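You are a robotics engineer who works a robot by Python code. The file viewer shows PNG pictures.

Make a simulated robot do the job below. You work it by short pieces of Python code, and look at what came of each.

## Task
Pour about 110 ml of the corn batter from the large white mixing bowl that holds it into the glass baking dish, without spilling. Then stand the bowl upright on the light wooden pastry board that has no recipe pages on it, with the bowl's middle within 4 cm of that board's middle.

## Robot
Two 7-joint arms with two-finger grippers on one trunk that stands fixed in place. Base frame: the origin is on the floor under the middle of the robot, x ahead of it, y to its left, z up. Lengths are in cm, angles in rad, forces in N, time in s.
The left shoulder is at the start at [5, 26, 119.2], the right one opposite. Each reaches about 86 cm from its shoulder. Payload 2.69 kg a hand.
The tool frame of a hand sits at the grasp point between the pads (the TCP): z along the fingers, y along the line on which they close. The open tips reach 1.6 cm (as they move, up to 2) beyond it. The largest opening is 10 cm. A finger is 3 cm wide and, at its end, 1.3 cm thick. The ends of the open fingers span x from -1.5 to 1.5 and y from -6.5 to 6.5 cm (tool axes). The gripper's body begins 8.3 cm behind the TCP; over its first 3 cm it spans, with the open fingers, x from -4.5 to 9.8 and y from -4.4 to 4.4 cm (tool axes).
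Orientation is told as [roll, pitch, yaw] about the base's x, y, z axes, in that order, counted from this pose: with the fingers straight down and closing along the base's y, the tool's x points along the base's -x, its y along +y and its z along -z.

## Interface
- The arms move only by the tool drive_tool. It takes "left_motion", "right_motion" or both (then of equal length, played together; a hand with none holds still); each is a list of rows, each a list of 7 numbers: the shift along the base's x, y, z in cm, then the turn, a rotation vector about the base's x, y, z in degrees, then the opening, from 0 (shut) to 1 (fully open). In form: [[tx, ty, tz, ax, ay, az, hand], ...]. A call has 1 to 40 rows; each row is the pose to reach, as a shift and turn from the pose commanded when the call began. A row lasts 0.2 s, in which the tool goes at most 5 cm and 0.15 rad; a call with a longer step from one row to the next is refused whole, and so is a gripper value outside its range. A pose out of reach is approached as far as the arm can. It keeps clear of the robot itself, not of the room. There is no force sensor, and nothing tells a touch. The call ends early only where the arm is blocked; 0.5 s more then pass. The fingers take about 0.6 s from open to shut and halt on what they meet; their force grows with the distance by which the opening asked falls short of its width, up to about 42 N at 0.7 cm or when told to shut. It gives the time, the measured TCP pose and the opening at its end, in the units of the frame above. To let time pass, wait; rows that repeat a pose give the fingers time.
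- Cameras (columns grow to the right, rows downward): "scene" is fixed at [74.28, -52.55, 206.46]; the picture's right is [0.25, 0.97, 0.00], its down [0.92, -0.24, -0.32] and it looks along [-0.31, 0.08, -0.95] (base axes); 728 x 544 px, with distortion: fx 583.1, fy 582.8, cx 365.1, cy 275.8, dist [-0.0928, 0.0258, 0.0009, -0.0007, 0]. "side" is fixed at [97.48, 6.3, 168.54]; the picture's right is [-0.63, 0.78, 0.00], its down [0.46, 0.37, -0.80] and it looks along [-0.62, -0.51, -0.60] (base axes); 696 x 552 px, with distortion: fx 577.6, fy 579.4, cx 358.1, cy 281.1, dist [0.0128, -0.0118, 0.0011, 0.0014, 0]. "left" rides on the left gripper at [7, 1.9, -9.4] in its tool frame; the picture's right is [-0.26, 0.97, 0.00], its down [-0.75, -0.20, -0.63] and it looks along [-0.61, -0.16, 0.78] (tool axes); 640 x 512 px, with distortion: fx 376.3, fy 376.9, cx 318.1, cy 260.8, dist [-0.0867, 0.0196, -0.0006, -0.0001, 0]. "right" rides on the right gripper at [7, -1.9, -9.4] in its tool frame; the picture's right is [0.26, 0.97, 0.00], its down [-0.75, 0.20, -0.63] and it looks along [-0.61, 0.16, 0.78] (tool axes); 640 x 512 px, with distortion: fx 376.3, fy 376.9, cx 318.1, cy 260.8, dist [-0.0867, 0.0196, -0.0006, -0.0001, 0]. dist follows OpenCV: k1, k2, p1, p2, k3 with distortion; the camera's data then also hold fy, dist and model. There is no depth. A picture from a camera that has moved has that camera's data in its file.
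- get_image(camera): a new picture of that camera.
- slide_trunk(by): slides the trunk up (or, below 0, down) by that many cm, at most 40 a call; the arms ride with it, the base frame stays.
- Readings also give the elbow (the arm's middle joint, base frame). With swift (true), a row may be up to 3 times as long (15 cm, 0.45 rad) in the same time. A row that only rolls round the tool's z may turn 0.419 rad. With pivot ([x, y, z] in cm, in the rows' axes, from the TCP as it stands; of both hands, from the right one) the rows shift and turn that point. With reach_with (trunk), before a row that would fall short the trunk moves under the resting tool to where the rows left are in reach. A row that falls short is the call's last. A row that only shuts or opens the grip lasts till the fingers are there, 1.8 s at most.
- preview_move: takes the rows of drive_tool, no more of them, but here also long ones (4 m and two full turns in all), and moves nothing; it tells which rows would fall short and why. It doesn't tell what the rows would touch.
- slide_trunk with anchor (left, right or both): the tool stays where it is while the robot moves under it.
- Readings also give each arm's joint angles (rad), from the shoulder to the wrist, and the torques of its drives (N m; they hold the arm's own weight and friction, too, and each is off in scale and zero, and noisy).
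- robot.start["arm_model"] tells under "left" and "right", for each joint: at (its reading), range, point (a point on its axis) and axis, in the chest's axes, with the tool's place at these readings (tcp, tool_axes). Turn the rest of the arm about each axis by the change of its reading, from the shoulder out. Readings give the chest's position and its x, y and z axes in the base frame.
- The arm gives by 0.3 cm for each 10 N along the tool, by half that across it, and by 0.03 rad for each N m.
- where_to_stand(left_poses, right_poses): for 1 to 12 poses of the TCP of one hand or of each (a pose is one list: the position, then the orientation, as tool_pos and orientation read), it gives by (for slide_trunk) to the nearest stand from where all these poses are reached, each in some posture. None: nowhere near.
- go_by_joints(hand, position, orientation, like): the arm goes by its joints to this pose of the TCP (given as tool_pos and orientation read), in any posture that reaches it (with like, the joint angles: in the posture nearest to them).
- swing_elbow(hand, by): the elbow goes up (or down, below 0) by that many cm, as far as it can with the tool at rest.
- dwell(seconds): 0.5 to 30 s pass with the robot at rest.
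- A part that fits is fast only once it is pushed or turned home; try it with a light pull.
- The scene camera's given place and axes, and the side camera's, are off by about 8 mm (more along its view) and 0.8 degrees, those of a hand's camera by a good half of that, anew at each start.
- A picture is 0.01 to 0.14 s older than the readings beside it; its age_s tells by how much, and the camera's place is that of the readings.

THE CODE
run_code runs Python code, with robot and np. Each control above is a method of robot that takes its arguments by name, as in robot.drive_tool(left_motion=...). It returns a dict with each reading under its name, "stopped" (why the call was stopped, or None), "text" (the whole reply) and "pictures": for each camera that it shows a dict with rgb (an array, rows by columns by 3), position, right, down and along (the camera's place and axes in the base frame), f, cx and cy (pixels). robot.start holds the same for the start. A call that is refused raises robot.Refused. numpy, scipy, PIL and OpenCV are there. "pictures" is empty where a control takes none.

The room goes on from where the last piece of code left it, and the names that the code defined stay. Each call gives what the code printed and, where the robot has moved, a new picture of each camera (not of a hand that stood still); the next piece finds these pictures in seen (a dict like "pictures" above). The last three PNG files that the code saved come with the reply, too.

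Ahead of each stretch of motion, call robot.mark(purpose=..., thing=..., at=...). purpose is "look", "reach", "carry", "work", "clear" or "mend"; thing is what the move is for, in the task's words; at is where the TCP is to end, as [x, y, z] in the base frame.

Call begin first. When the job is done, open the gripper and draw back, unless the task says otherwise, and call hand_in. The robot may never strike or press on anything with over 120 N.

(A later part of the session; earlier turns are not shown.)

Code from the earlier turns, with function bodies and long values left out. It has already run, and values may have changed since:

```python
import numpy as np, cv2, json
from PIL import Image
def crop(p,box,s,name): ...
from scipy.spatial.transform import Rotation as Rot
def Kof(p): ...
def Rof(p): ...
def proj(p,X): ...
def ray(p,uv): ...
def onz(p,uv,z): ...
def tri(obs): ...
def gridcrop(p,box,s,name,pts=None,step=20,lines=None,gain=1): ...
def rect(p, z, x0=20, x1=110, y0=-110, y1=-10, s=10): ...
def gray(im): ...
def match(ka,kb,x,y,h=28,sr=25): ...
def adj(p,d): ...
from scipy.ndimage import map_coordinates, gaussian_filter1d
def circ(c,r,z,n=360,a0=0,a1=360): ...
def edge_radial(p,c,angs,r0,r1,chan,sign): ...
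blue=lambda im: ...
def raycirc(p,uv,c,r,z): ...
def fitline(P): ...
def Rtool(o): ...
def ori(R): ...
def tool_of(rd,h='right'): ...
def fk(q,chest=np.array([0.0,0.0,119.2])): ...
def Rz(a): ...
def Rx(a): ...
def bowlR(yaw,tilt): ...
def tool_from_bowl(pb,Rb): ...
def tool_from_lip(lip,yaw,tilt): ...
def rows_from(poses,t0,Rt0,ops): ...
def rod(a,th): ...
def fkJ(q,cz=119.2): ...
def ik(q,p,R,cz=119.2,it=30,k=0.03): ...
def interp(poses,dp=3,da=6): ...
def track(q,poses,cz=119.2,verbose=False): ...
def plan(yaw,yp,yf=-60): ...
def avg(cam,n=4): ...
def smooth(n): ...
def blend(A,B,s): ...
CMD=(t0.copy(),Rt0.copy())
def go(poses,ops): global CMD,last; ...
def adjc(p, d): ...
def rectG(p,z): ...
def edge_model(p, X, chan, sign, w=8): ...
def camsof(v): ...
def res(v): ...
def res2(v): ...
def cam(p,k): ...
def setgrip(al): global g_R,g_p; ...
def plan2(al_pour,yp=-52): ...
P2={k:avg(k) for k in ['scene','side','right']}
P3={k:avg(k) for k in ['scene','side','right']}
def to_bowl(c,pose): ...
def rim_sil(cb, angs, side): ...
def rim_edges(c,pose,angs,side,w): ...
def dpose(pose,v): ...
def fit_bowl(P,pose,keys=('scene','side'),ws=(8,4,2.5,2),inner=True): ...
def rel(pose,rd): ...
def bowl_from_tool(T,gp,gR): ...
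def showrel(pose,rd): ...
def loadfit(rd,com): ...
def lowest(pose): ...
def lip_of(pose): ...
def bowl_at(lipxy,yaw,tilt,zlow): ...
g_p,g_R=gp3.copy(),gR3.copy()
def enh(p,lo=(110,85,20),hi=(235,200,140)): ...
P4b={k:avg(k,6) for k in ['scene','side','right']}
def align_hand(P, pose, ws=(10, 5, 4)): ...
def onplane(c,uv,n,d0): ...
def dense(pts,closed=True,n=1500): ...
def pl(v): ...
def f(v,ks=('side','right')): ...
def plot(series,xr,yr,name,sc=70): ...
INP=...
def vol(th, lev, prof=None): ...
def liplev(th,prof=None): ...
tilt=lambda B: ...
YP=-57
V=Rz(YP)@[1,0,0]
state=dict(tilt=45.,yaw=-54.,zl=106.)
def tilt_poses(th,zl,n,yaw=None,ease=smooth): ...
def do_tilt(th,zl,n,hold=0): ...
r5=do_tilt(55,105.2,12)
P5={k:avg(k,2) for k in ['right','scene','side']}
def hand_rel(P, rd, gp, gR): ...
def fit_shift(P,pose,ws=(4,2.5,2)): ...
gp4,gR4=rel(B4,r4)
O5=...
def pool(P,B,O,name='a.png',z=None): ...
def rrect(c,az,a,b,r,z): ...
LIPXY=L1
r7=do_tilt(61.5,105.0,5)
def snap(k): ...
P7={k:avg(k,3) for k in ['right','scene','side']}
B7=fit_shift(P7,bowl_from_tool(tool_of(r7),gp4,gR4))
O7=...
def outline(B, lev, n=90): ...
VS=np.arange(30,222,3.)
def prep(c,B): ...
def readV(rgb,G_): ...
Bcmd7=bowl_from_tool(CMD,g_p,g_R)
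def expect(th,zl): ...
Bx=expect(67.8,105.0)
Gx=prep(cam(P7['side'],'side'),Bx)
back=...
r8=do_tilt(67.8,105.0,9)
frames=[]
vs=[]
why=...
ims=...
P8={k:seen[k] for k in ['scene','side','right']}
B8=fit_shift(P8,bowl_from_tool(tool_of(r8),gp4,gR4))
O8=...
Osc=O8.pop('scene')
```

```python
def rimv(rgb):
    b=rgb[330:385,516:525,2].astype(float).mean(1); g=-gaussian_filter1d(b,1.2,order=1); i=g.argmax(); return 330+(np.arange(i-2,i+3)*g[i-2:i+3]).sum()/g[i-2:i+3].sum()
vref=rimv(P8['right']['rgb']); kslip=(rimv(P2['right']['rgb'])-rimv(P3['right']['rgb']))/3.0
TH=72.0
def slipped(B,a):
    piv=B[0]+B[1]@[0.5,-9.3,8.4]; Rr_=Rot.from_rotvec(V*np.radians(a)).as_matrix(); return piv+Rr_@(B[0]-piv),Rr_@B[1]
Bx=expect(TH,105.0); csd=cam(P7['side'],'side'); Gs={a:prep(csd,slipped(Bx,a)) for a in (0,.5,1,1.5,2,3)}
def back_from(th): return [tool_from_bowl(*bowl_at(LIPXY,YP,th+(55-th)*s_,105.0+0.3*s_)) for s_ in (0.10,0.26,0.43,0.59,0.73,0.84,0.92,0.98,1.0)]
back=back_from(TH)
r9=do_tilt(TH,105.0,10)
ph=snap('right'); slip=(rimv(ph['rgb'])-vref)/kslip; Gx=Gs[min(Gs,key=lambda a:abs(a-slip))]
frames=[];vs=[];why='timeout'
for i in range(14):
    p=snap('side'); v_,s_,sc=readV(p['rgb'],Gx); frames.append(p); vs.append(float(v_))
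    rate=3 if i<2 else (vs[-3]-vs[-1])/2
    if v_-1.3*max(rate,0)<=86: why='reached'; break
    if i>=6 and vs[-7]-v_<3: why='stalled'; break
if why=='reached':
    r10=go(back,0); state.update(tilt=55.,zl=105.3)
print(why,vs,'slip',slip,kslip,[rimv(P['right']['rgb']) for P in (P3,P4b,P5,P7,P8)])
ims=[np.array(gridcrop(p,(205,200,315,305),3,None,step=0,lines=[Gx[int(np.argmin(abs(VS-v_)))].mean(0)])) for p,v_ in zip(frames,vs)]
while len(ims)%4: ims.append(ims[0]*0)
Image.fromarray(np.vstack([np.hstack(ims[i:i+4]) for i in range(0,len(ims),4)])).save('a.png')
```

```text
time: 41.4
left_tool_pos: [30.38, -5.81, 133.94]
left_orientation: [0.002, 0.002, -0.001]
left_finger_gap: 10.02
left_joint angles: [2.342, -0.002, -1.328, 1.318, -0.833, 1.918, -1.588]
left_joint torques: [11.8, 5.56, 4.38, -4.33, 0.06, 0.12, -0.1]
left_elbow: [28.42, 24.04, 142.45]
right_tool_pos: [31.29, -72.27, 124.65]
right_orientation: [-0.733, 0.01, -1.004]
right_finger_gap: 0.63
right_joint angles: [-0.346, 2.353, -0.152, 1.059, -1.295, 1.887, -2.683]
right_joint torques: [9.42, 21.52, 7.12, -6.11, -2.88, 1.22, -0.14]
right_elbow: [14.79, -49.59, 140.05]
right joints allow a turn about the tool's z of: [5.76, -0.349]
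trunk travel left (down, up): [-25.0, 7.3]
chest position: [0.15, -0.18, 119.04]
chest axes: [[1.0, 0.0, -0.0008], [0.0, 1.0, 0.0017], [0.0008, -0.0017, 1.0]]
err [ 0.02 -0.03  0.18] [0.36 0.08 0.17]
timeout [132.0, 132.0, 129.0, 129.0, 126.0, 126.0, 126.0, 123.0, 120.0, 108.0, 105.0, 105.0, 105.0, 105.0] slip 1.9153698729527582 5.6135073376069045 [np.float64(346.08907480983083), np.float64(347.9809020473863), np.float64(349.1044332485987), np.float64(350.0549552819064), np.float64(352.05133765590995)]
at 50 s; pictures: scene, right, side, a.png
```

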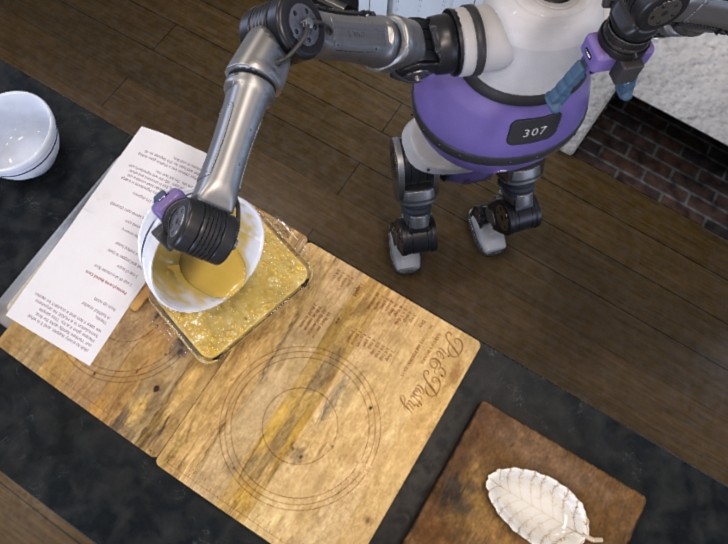

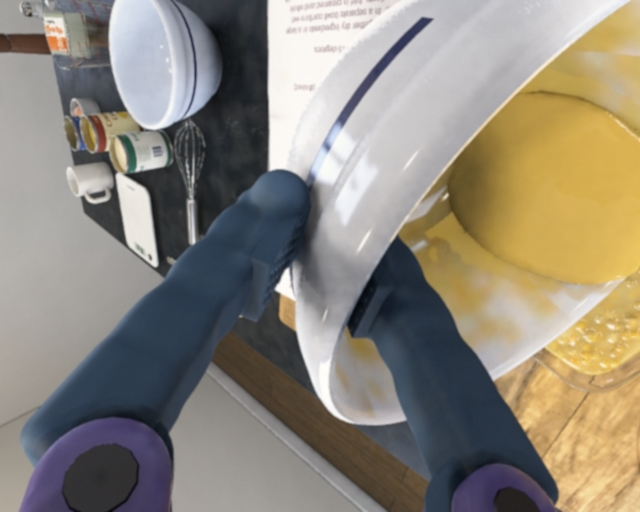

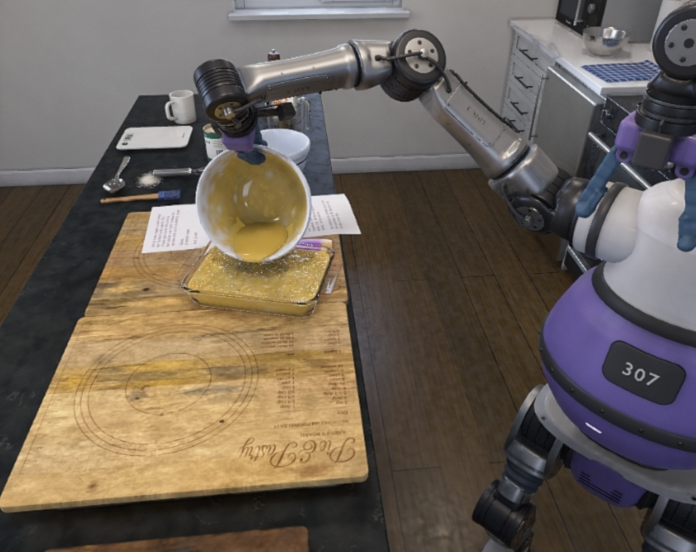

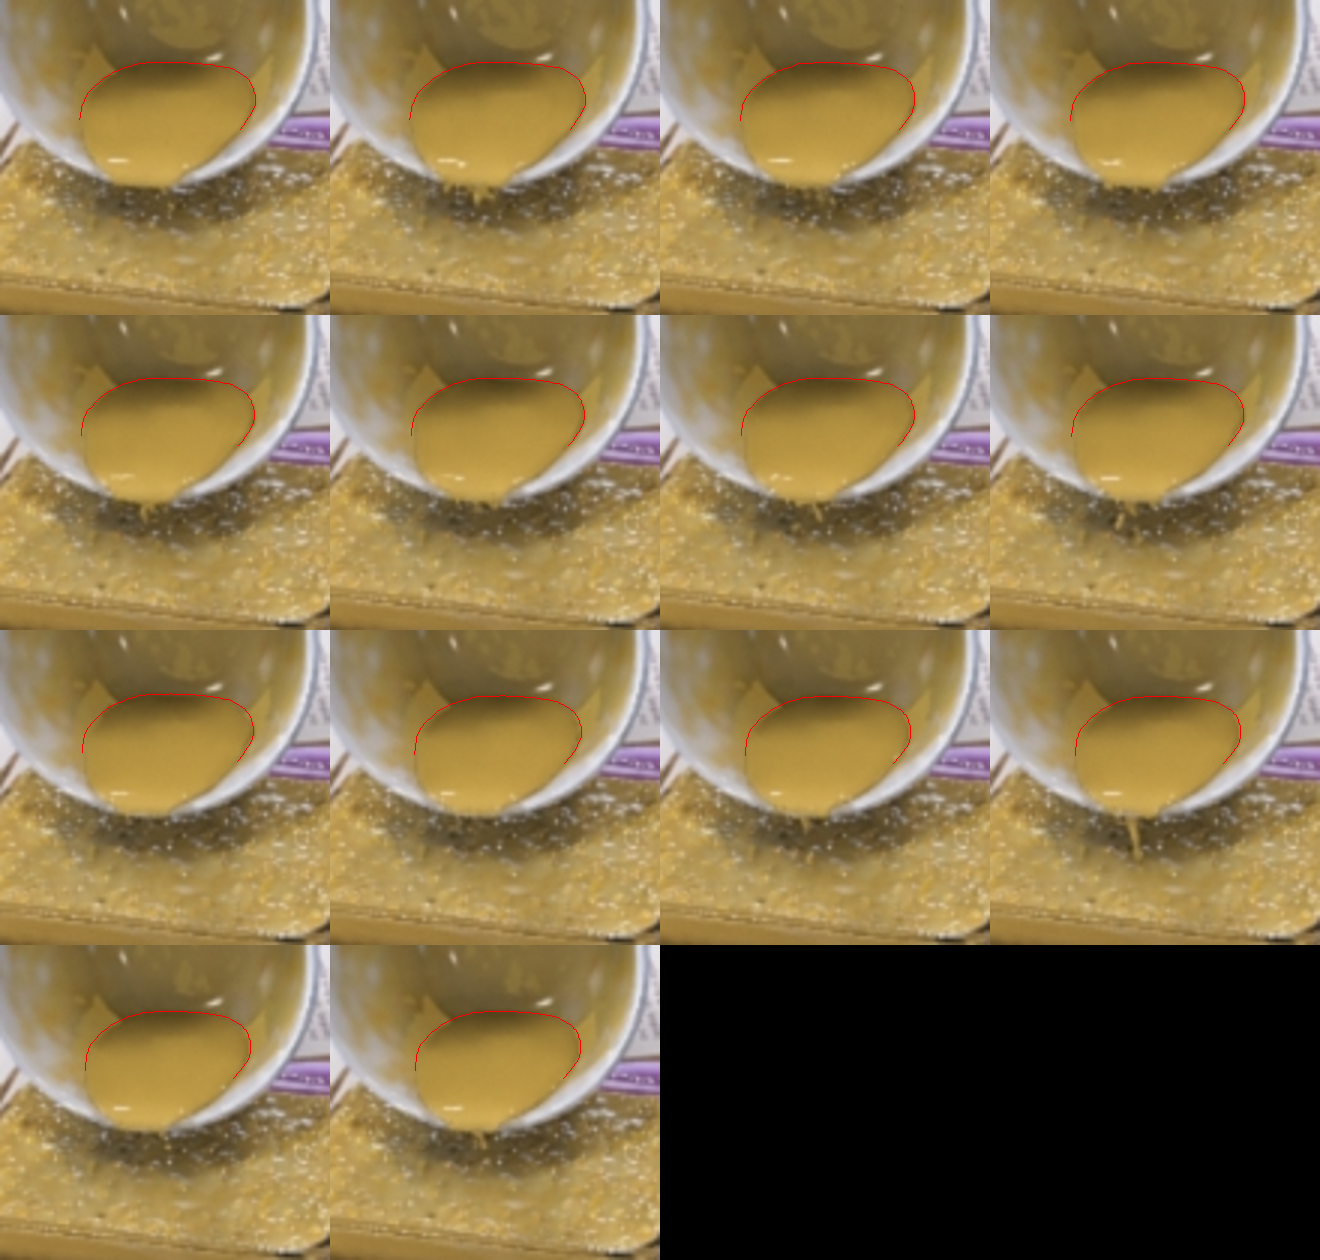

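```python
P9={k:seen[k] for k in ['scene','side','right']}
v4=rimv(P4b['right']['rgb'])
def pose_now(P,rd):
    sl=(rimv(P['right']['rgb'])-v4)/kslip; print('slip',sl.round(2))
    return fit_shift(P,slipped(bowl_from_tool(tool_of(rd),gp4,gR4),sl))
B9=pose_now(P9,r9); print(lip_of(B9),lowest(B9),B9[0]-slipped(Bx,2)[0],tilt(slipped(Bx,2)))
G9=prep(csd,B9); print(readV(P9['side']['rgb'],G9)[:2],readV(frames[-1]['rgb'],G9)[:2],[readV(f_['rgb'],G9)[0] for f_ in frames])
gridcrop(enh(P9['scene']),(135,190,325,375),6,'a.png',step=10)
gridcrop(enh(P9['side'],lo=(70,55,10)),(215,200,310,285),11,'b.png',step=10)
gridcrop(P9['right'],(380,20,640,340),3.5,'c.png',step=20)
```

```text
slip 2.84
shift fit [ 26.63 -74.87 111.9 ] tilt 68.96 mad 0.034 119
[ 39.44389923 -66.20856612 106.51155269] 105.10703511125544 [ 0.08726368  0.01391611 -0.09173314] 69.75629048317928
(np.float64(102.0), np.float32(0.099474646)) (np.float64(102.0), np.float32(0.098835036)) [np.float64(129.0), np.float64(129.0), np.float64(129.0), np.float64(126.0), np.float64(126.0), np.float64(126.0), np.float64(123.0), np.float64(123.0), np.float64(120.0), np.float64(105.0), np.float64(105.0), np.float64(105.0), np.float64(105.0), np.float64(102.0)]
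at 50 s; pictures: a.png, b.png, c.png
```

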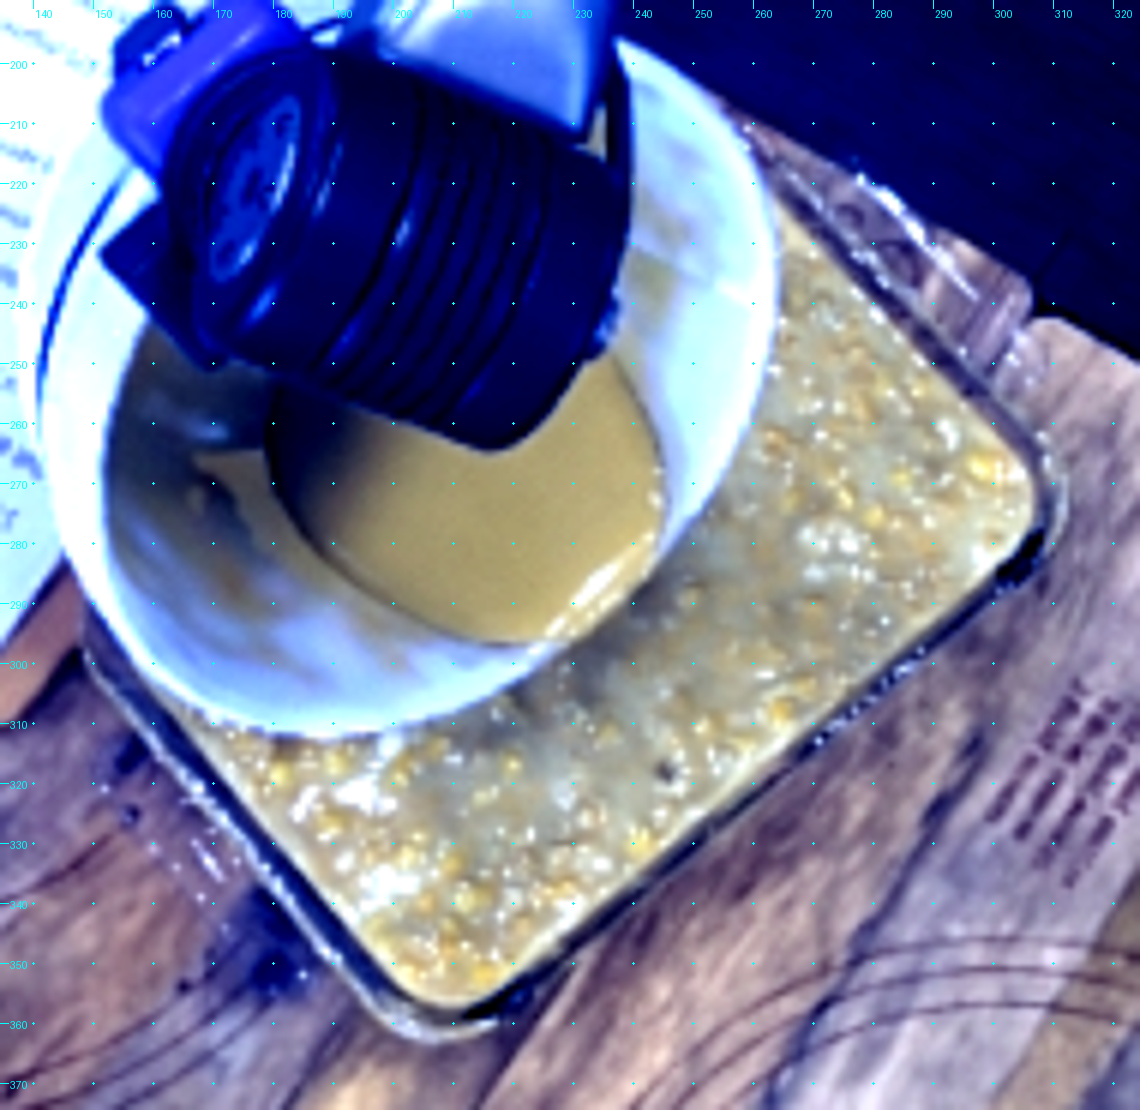

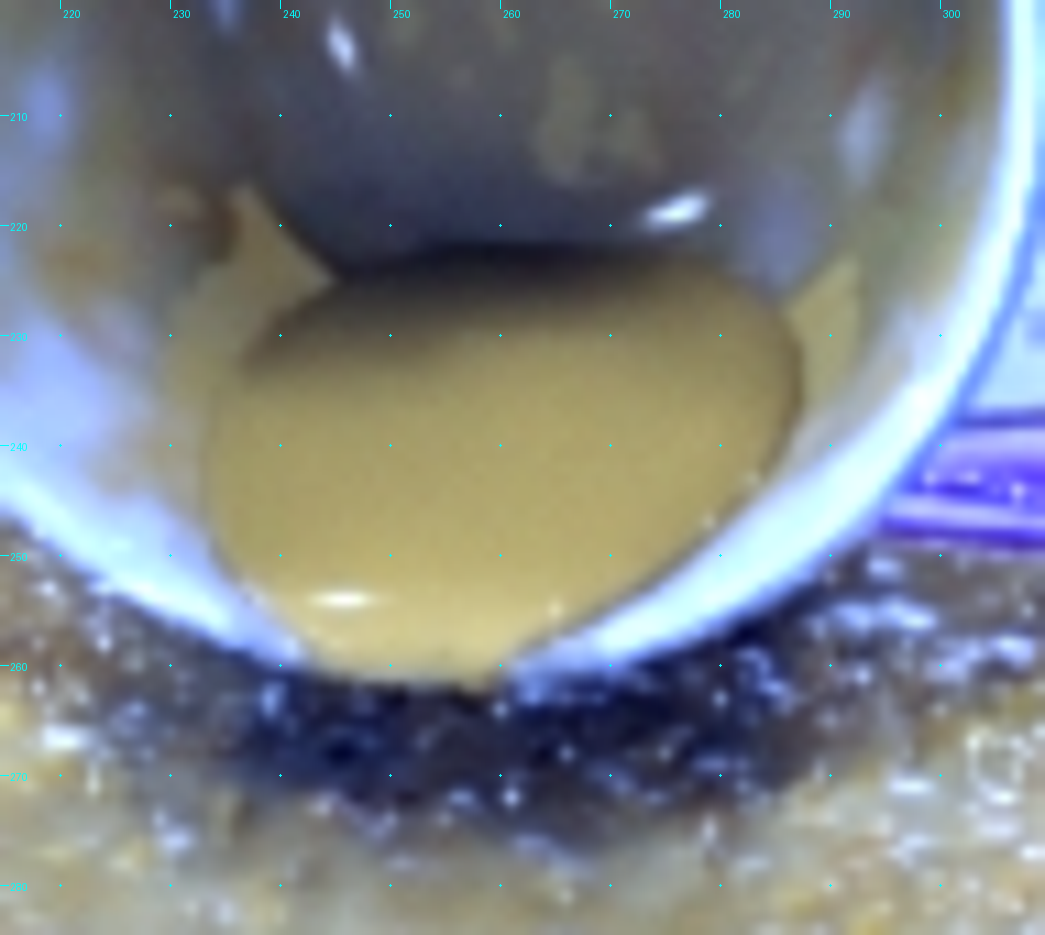

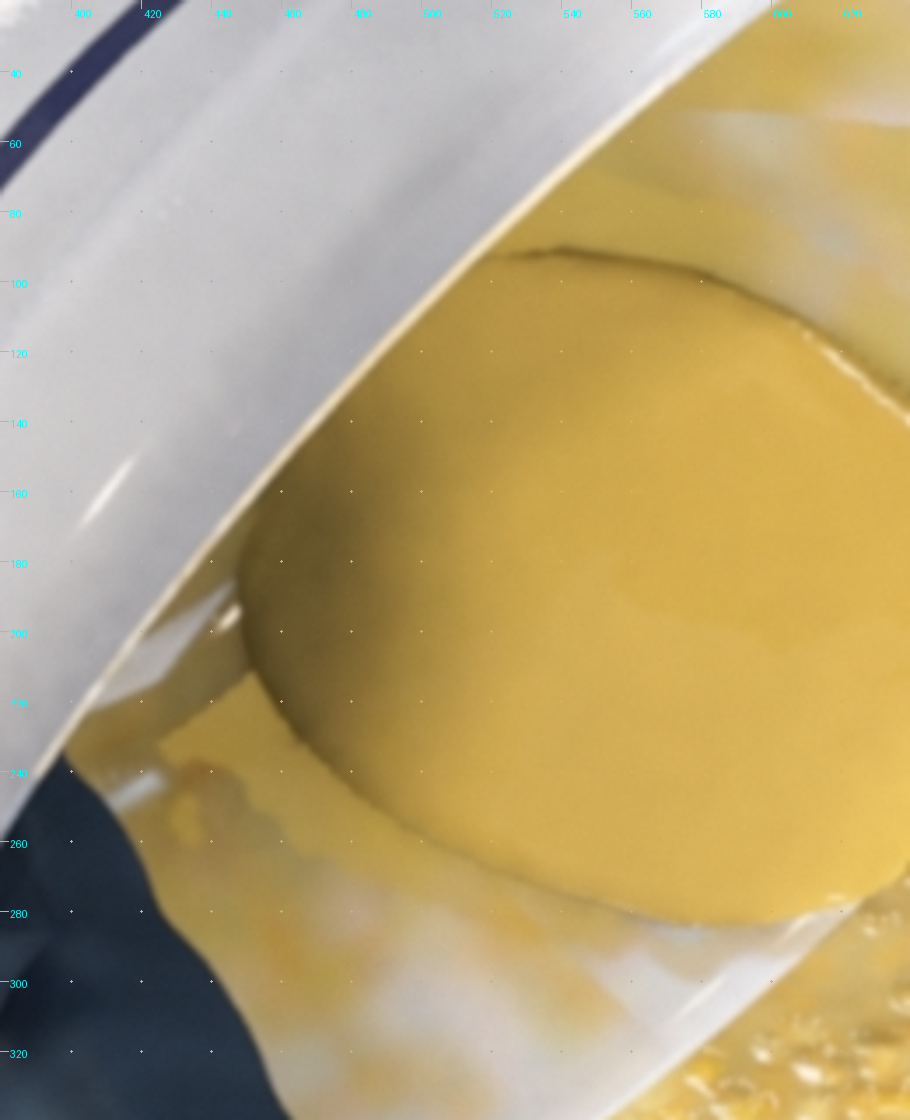

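```python
O9={'scene':np.array([(178.5,262),(179.3,268),(182,275),(187,281.5),(194,287.5),(202,292.3),(210,295.3),(218,296.8),(237,250),(241,257),(244,264),(245.2,272)]),
'side':np.array([(233,243),(234,235),(238,229.5),(245,225),(255,222),(266,221.5),(275,222),(281,224.5),(286,229),(287.6,235),(285,241.5),(279,248),(272,253),(234.3,249),(238,254)]),
'right':np.array([(518,93.5),(540,91),(560,93.5),(580,97.5),(598,105.5),(615,117),(630,130),(639,138),(605,282),(590,284),(572,283),(550,278),(525,269.5),(500,258),(480,244),(463,228),(452,211),(447.5,192),(449,175)])}
INP0=INP.copy()
K9=pool(P9,B9,O9,z=107.4)
# same fits, leaving out the points close to the rim, where the profile is least sure
def trim(P,B,O,z,hmax=10.3):
    K={'scene':cam(P['scene'],'scene'),'side':cam(P['side'],'side'),'right':align_hand(P,B)}
    return {k:O[k][((onz(K[k],O[k],z)-B[0])@B[1])[:,2]<hmax] for k in O}
B5n=pose_now(P5,r5);B7n=pose_now(P7,r7);B8n=pose_now(P8,r8)
for nm,P,B,O,z in [('55',P5,B5n,O5,108.45),('61',P7,B7n,O7,108.15),('67',P8,B8n,O8,107.66),('69',P9,B9,O9,107.4)]:
    print('---',nm); pool(P,B,trim(P,B,O,z),None,z=z)
```

```text
hand corr [-0.1  -0.11  0.01 -0.12 -0.24 -1.21] 0.21 56
scene level [107.46] V 90.2 rms 0.13
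side level [107.54] V 99.0 rms 0.16
right level [107.46] V 90.9 rms 0.16
all level 107.5 V 94.9 above lip 0.78
sloped 107.49 [1.4 0.5] V 93.9
area 32.1 len 10.69 wid 10.34
slip 0.2
shift fit [ 23.72 -76.83 110.07] tilt 54.7 mad 0.019 129
slip 0.37
shift fit [ 25.48 -75.59 110.62] tilt 60.89 mad 0.025 136
slip 0.73
shift fit [ 25.86 -75.3  111.43] tilt 66.83 mad 0.02 117
--- 55
hand corr [-0.03  0.03 -0.04 -0.1  -0.33 -1.08] 0.16 58
hand corr [-0.03  0.03 -0.04 -0.1  -0.33 -1.08] 0.16 58
scene level [108.46] V 168.5 rms 0.04
side level [108.49] V 172.8 rms 0.1
right level [108.45] V 167.9 rms 0.05
all level 108.47 V 170.4 above lip -0.34
sloped 108.46 [ 0.1 -0.2] V 168.0
area 124.6 len 11.81 wid 12.72
--- 61
hand corr [ 0.01 -0.04  0.09 -0.1  -0.25 -1.03] 0.22 58
hand corr [ 0.01 -0.04  0.09 -0.1  -0.25 -1.03] 0.22 58
scene level [108.16] V 178.3 rms 0.06
side level [108.2] V 183.1 rms 0.07
right level [108.16] V 178.0 rms 0.13
all level 108.18 V 180.6 above lip 0.54
sloped 108.15 [0.4 0.2] V 176.8
area 124.3 len 11.69 wid 12.61
--- 67
hand corr [-0.09 -0.01 -0.03 -0.11 -0.32 -1.05] 0.18 55
hand corr [-0.09 -0.01 -0.03 -0.11 -0.32 -1.05] 0.18 55
scene level [107.77] V 142.4 rms 0.1
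side level [107.64] V 126.4 rms 0.14
right level [107.73] V 137.7 rms 0.09
all level 107.69 V 132.5 above lip 0.87
sloped 107.78 [-1.4  0.2] V 143.6
area 24.9 len 8.68 wid 11.83
--- 69
hand corr [-0.1  -0.11  0.01 -0.12 -0.24 -1.21] 0.21 56
hand corr [-0.1  -0.11  0.01 -0.12 -0.24 -1.21] 0.21 56
scene level [107.55] V 99.7 rms 0.04
side level [107.58] V 103.8 rms 0.1
right level [107.53] V 97.5 rms 0.1
all level 107.56 V 101.1 above lip 0.83
sloped 107.56 [0.4 0.6] V 100.8
area 32.3 len 8.26 wid 10.33
at 50 s; pictures: a.png
```

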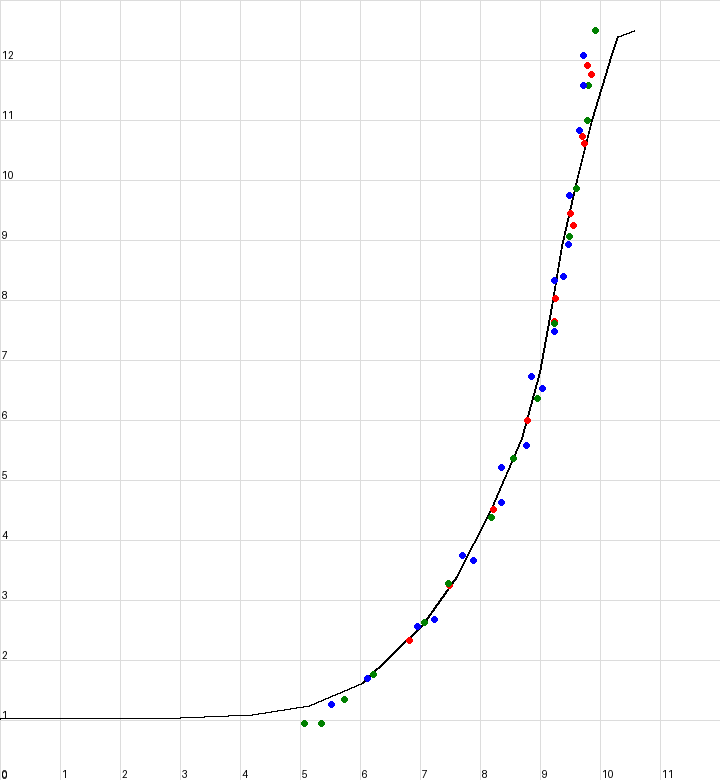

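```python
PIV=np.array([0.5,-9.3,8.4])
def hand_pose(th_hand,th_bowl,zl):
    # fingertips where a bowl at th_bowl needs them; hand turned as for th_hand
    b=bowl_at(LIPXY,YP,th_bowl,zl); piv=b[0]+b[1]@PIV; Rb=bowlR(YP,th_hand); return tool_from_bowl(piv-Rb@PIV,Rb)
print(hand_pose(72,72,105)[0],CMD[0],hand_pose(76,72,105)[0])
tgt=hand_pose(76,72,105.0)
poses=[blend(CMD,tgt,s_) for s_ in smooth(7)]
robot.mark(purpose='work',thing='corn batter, from the large white mixing bowl into the glass baking dish',at=[float(a) for a in tgt[0]])
r10=go(poses,0)
def rimv(rgb):
    b=rgb[330:420,516:525,2].astype(float).mean(1); g=-gaussian_filter1d(b,1.2,order=1); i=g[3:-3].argmax()+3; return 330+(np.arange(i-2,i+3)*g[i-2:i+3]).sum()/g[i-2:i+3].sum()
fr10=[snap('right')]
sl=(rimv(fr10[0]['rgb'])-v4)/kslip; print('slip',sl)
if sl>4.2: fr10+=[snap('right') for i in range(2)]
```

```text
[ 31.27110619 -72.23868606 124.47354968] [ 31.27110619 -72.23868606 124.47354968] [ 31.3176581  -72.20845489 124.40636361]
time: 52.9
left_tool_pos: [30.38, -5.82, 133.94]
left_orientation: [0.002, 0.002, -0.001]
left_finger_gap: 10.02
left_joint angles: [2.342, -0.002, -1.328, 1.318, -0.833, 1.918, -1.588]
left_joint torques: [11.7, 5.36, 4.36, -4.25, 0.05, 0.15, -0.07]
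left_elbow: [28.42, 24.04, 142.45]
right_tool_pos: [31.42, -72.19, 124.37]
right_orientation: [-0.805, 0.003, -1.008]
right_finger_gap: 0.64
right_joint angles: [-0.377, 2.374, -0.164, 1.075, -1.319, 1.888, -2.669]
right_joint torques: [10.02, 20.66, 5.87, -6.41, -3.06, 1.44, -0.15]
right_elbow: [15.24, -48.91, 140.38]
right joints allow a turn about the tool's z of: [5.76, -0.349]
trunk travel left (down, up): [-25.0, 7.3]
chest position: [0.16, -0.19, 119.04]
chest axes: [[1.0, 0.0, -0.0009], [0.0, 1.0, 0.0018], [0.0009, -0.0018, 1.0]]
err [ 0.1   0.02 -0.04] [-0.01  0.   -0.04]
slip 5.367949655239128
at 55 s; pictures: scene, right, side
```

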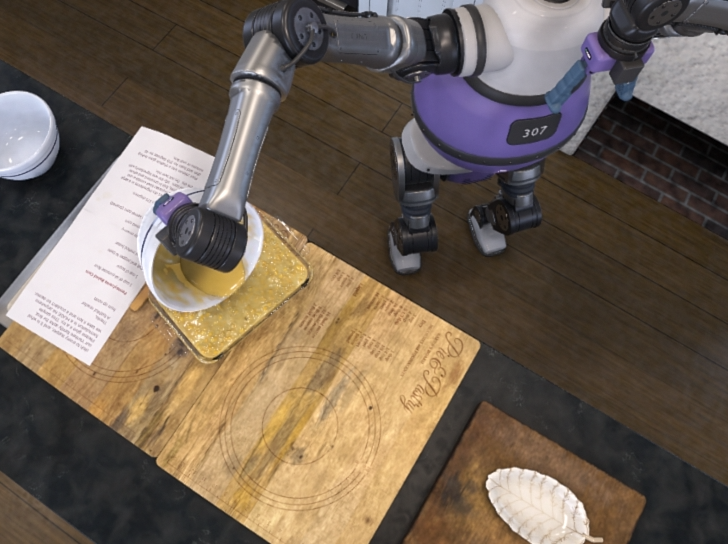

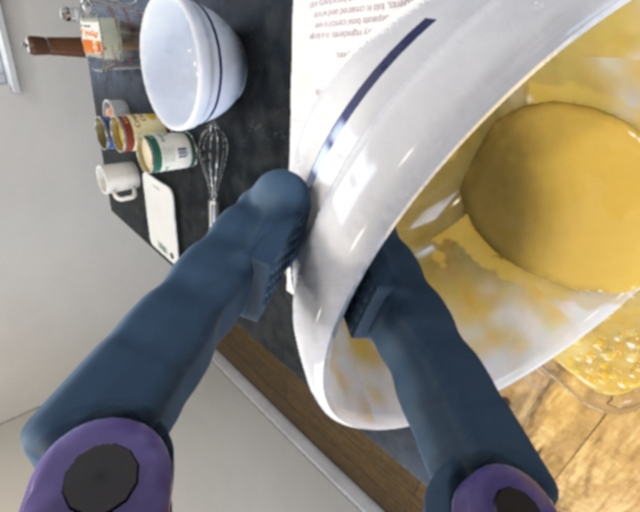

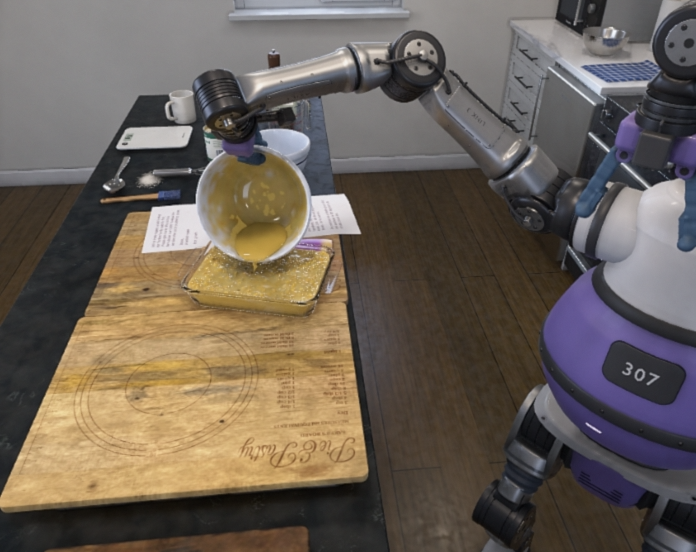

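```python
P10={k:seen[k] for k in ['scene','side','right']}
B10=pose_now(P10,r10); print(lip_of(B10),lowest(B10))
print('side auto',readV(P10['side']['rgb'],prep(csd,B10))[:2])
gridcrop(enh(P10['side'],lo=(70,55,10)),(215,200,310,285),11,'b.png',step=10)
gridcrop(P10['right'],(400,60,640,320),4,'c.png',step=20)
```

```text
slip 5.51
shift fit [ 26.45 -75.   111.99] tilt 70.42 mad 0.032 117
[ 39.1629188  -66.44311305 106.20455128] 104.99249991139983
side auto (np.float64(93.0), np.float32(0.091395535))
at 55 s; pictures: b.png, c.png
```

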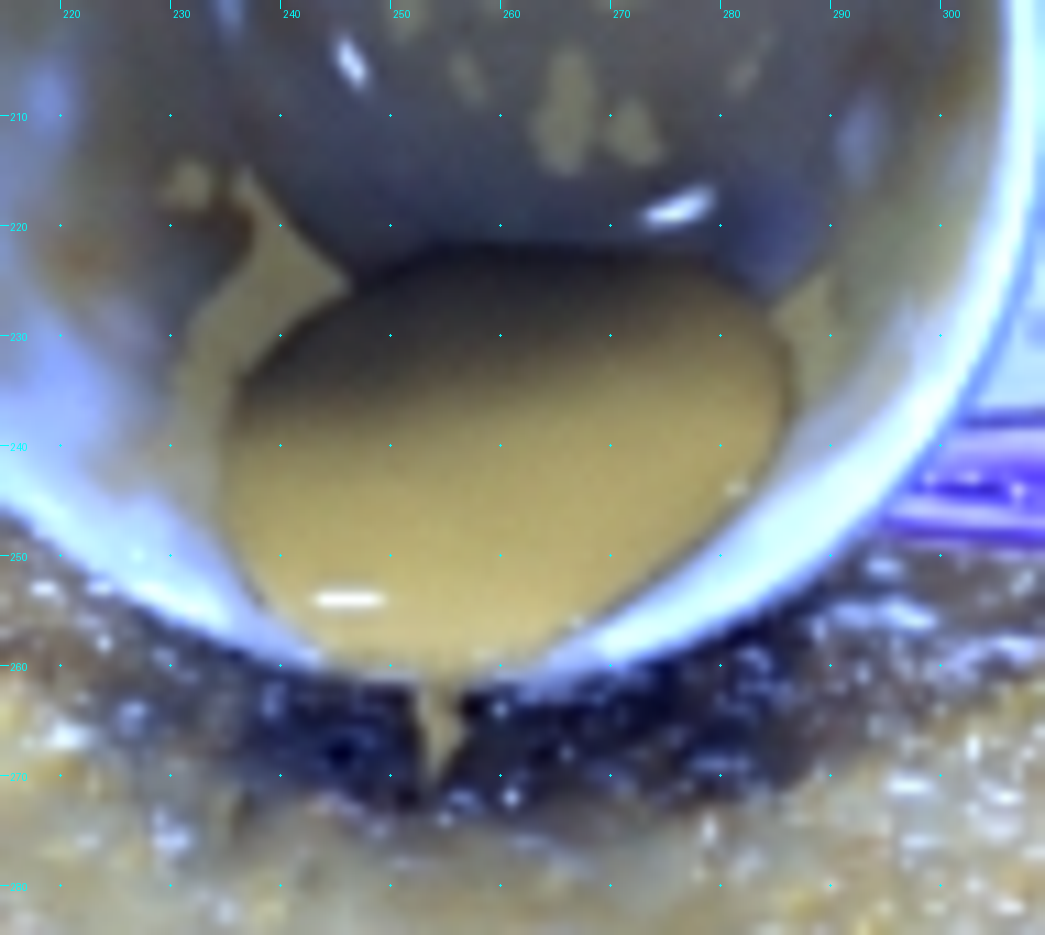

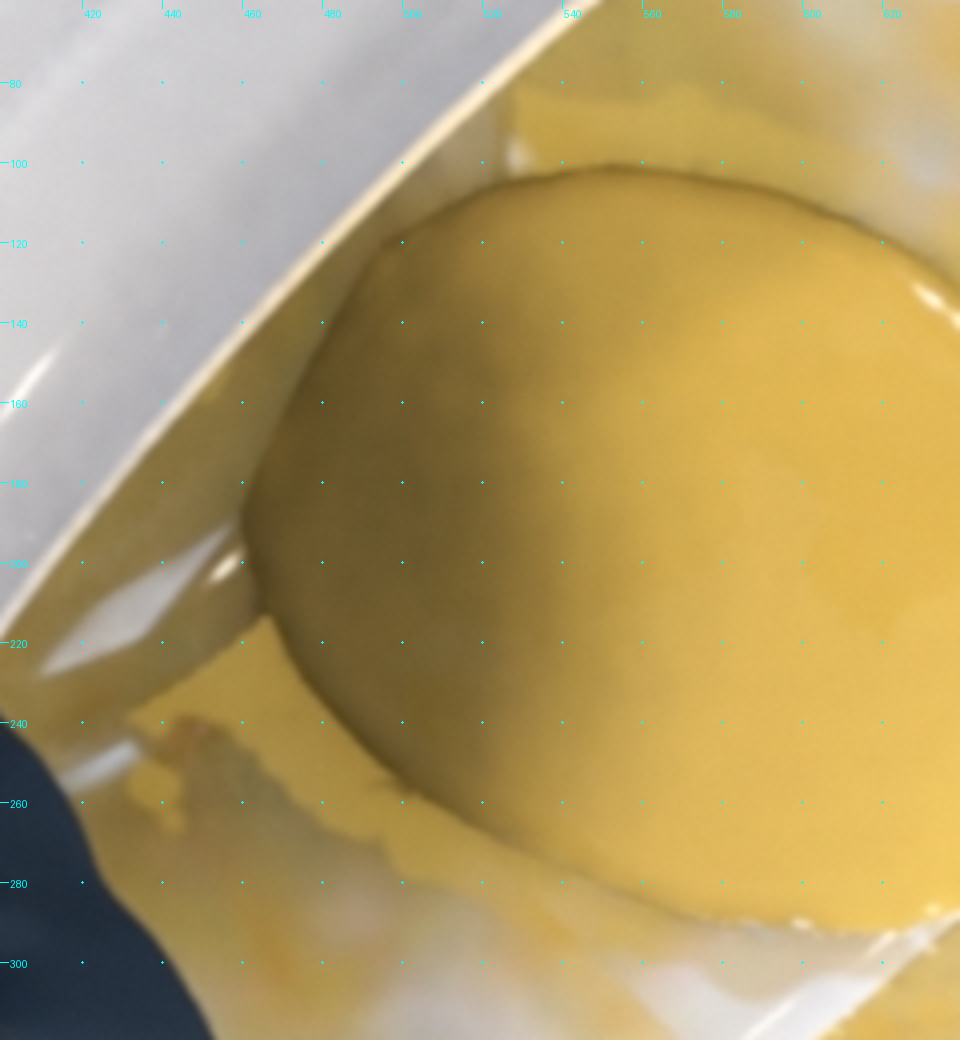

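```python
O10={'side':np.array([(234.4,245),(235.5,236),(240,229.5),(246,225),(255,222),(266,222),(275,222.3),(280,224.3),(284.5,228.5),(286.5,235),(284.5,242),(279,248),(272,253.3),(236,251)]),
'right':np.array([(495,121),(510,112),(525,105.5),(550,101),(575,103.5),(595,108.5),(615,116),(630,125),(600,291),(575,289),(550,280.5),(525,270),(503,257.5),(488,243),(474,227),(465,209),(460,190),(465,173),(475,153),(486,135)])}
pool(P10,B10,O10,'a.png',z=107.1); pool(P10,B10,trim(P10,B10,O10,107.1),None,z=107.1)
for th in (70,70.4,71,71.5,72): print(th,[round(vol(th,liplev(th)+h)) for h in (.5,.6,.7,.8,.9)])
```

```text
hand corr [ 0.03  0.06 -0.03 -0.14 -0.34 -1.05] 0.15 56
side level [107.36] V 95.4 rms 0.17
right level [107.29] V 88.5 rms 0.14
all level 107.33 V 92.4 above lip 0.9
sloped 107.24 [2.  0.2] V 83.4
hand corr [ 0.03  0.06 -0.03 -0.14 -0.34 -1.05] 0.15 56
hand corr [ 0.03  0.06 -0.03 -0.14 -0.34 -1.05] 0.15 56
side level [107.39] V 98.4 rms 0.12
right level [107.33] V 92.3 rms 0.1
all level 107.36 V 95.8 above lip 0.93
sloped 107.27 [1.6 0.3] V 86.4
70 [57, 66, 76, 86, 97]
70.4 [53, 62, 72, 82, 92]
71 [48, 57, 66, 76, 86]
71.5 [44, 53, 62, 71, 81]
72 [41, 49, 58, 67, 77]
at 55 s; pictures: a.png
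```

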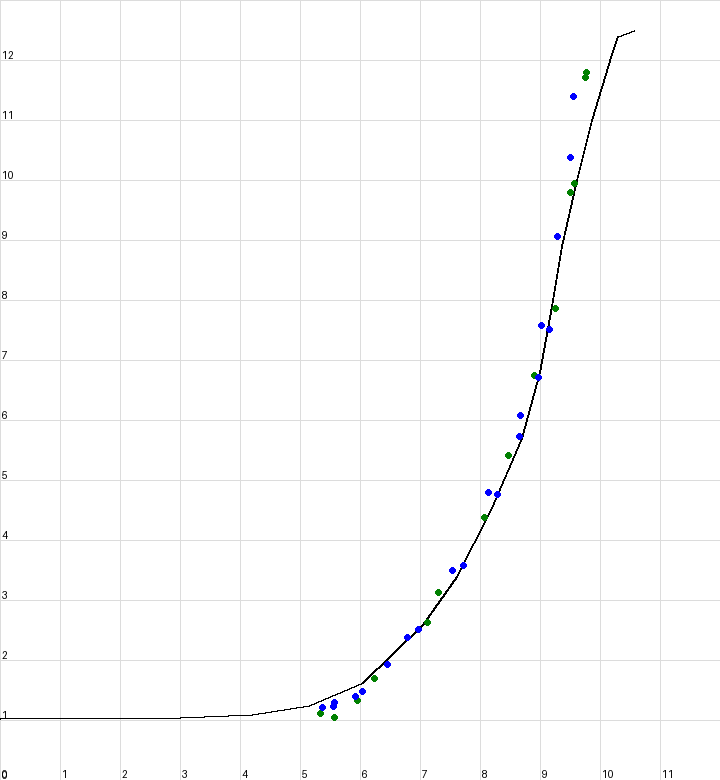

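```python
ss=smooth(11)
poses=[hand_pose(76+(55-76)*s_,min(72,76+(55-76)*s_) if False else 72+(55-72)*s_,105.0+0.4*s_) for s_ in ss]
robot.mark(purpose='work',thing='corn batter, from the large white mixing bowl into the glass baking dish',at=[float(a) for a in poses[-1][0]])
robot.dwell(seconds=2.0)
r11=go(poses,0); state.update(tilt=55.,zl=105.4)
fr=[snap('side') for i in range(4)]
ims=[np.array(gridcrop(p,(205,190,315,295),4,None,step=0)) for p in fr]
Image.fromarray(np.vstack([np.hstack(ims[:2]),np.hstack(ims[2:4])])).save('a.png')
```

```text
time: 61.0
left_tool_pos: [30.36, -5.82, 133.95]
left_orientation: [0.002, 0.002, -0.001]
left_finger_gap: 10.02
left_joint angles: [2.342, -0.002, -1.328, 1.318, -0.833, 1.918, -1.588]
left_joint torques: [11.87, 4.95, 4.45, -4.23, 0.08, 0.14, -0.07]
left_elbow: [28.42, 24.04, 142.45]
right_tool_pos: [27.12, -75.16, 123.78]
right_orientation: [-0.437, 0.006, -1.004]
right_finger_gap: 0.69
right_joint angles: [-0.058, 2.218, -0.232, 1.054, -1.274, 1.848, -2.758]
right_joint torques: [6.89, 24.81, 9.79, -4.91, -1.47, 0.58, -0.08]
right_elbow: [7.85, -52.63, 138.34]
right joints allow a turn about the tool's z of: [5.934, -0.175]
trunk travel left (down, up): [-25.0, 7.3]
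chest position: [0.14, -0.19, 119.04]
chest axes: [[1.0, 0.0, -0.0006], [0.0, 1.0, 0.0018], [0.0006, -0.0018, 1.0]]
err [ 0.04 -0.2  -0.08] [-0.02 -0.11  0.07]
at 64 s; pictures: scene, right, side, a.png
```

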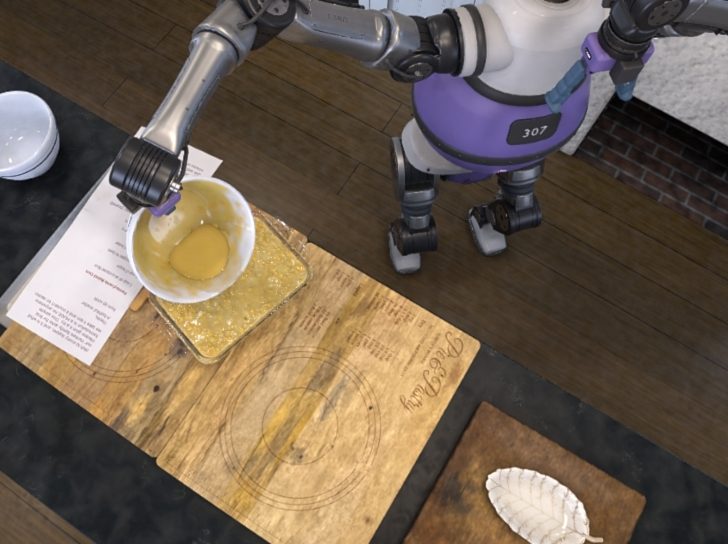

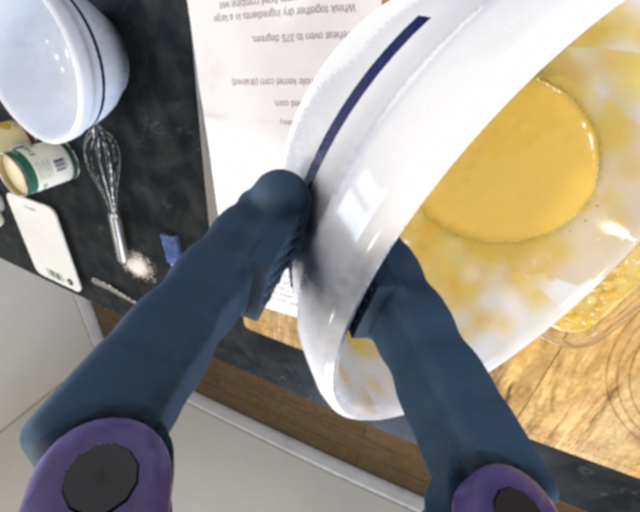

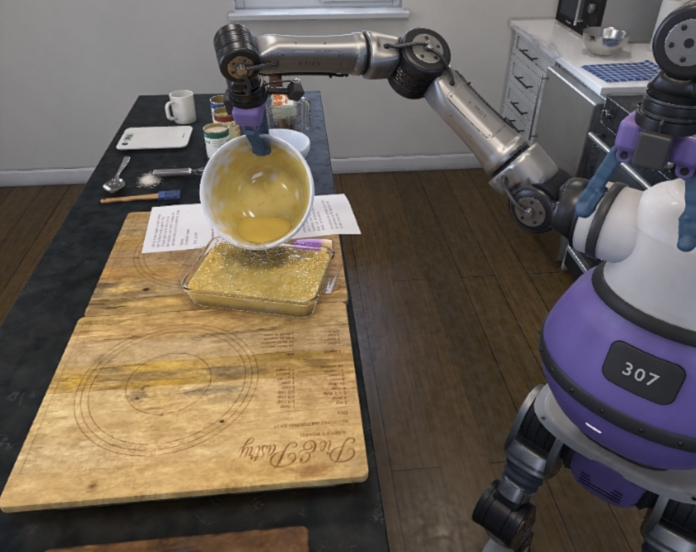

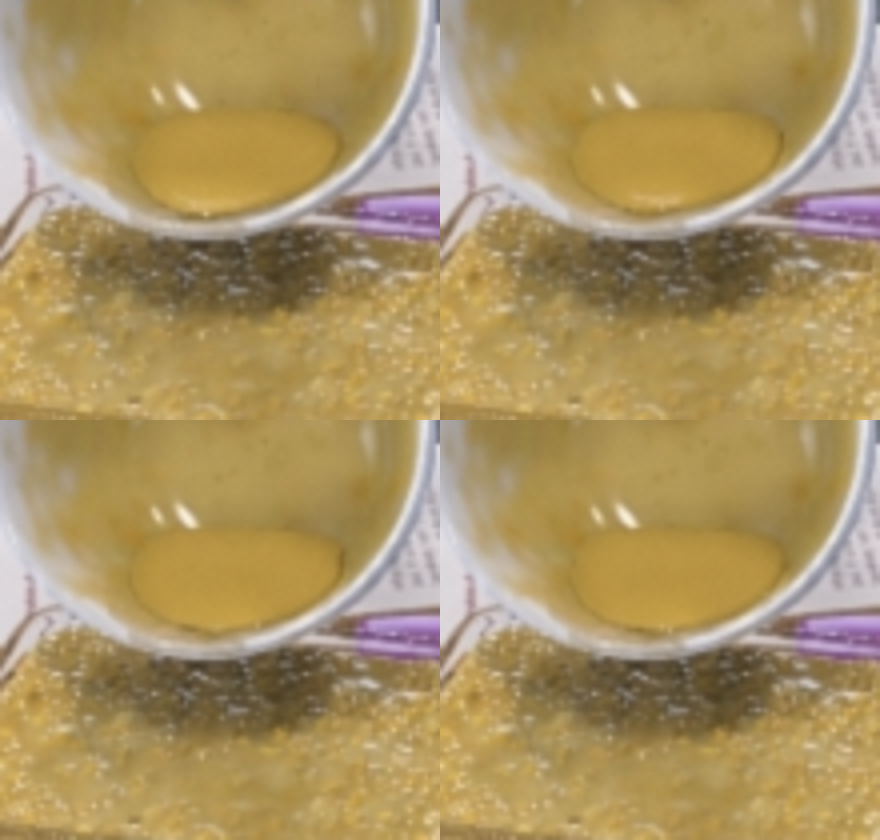

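```python
P11={k:avg(k,3) for k in ['right','scene','side']}
B11=pose_now(P11,r11); print(lip_of(B11),lowest(B11))
for k in ('side','scene'): print(k,readV(P11[k]['rgb'],prep(cam(P11[k],k),B11))[:2])
gridcrop(enh(P11['scene']),(150,205,250,305),10,'a.png',step=10)
gridcrop(enh(P11['side']),(215,195,310,265),11,'b.png',step=10)
gridcrop(P11['right'],(400,50,640,280),4.5,'c.png',step=20)
```

```text
slip 0.36
shift fit [ 25.26 -75.83 110.29] tilt 54.49 mad 0.02 135
[ 38.7419757  -66.63729407 108.94277301] 105.39161984005268
side (np.float64(87.0), np.float32(0.09103798))
scene (np.float64(84.0), np.float32(0.09611019))
at 64 s; pictures: a.png, b.png, c.png
```

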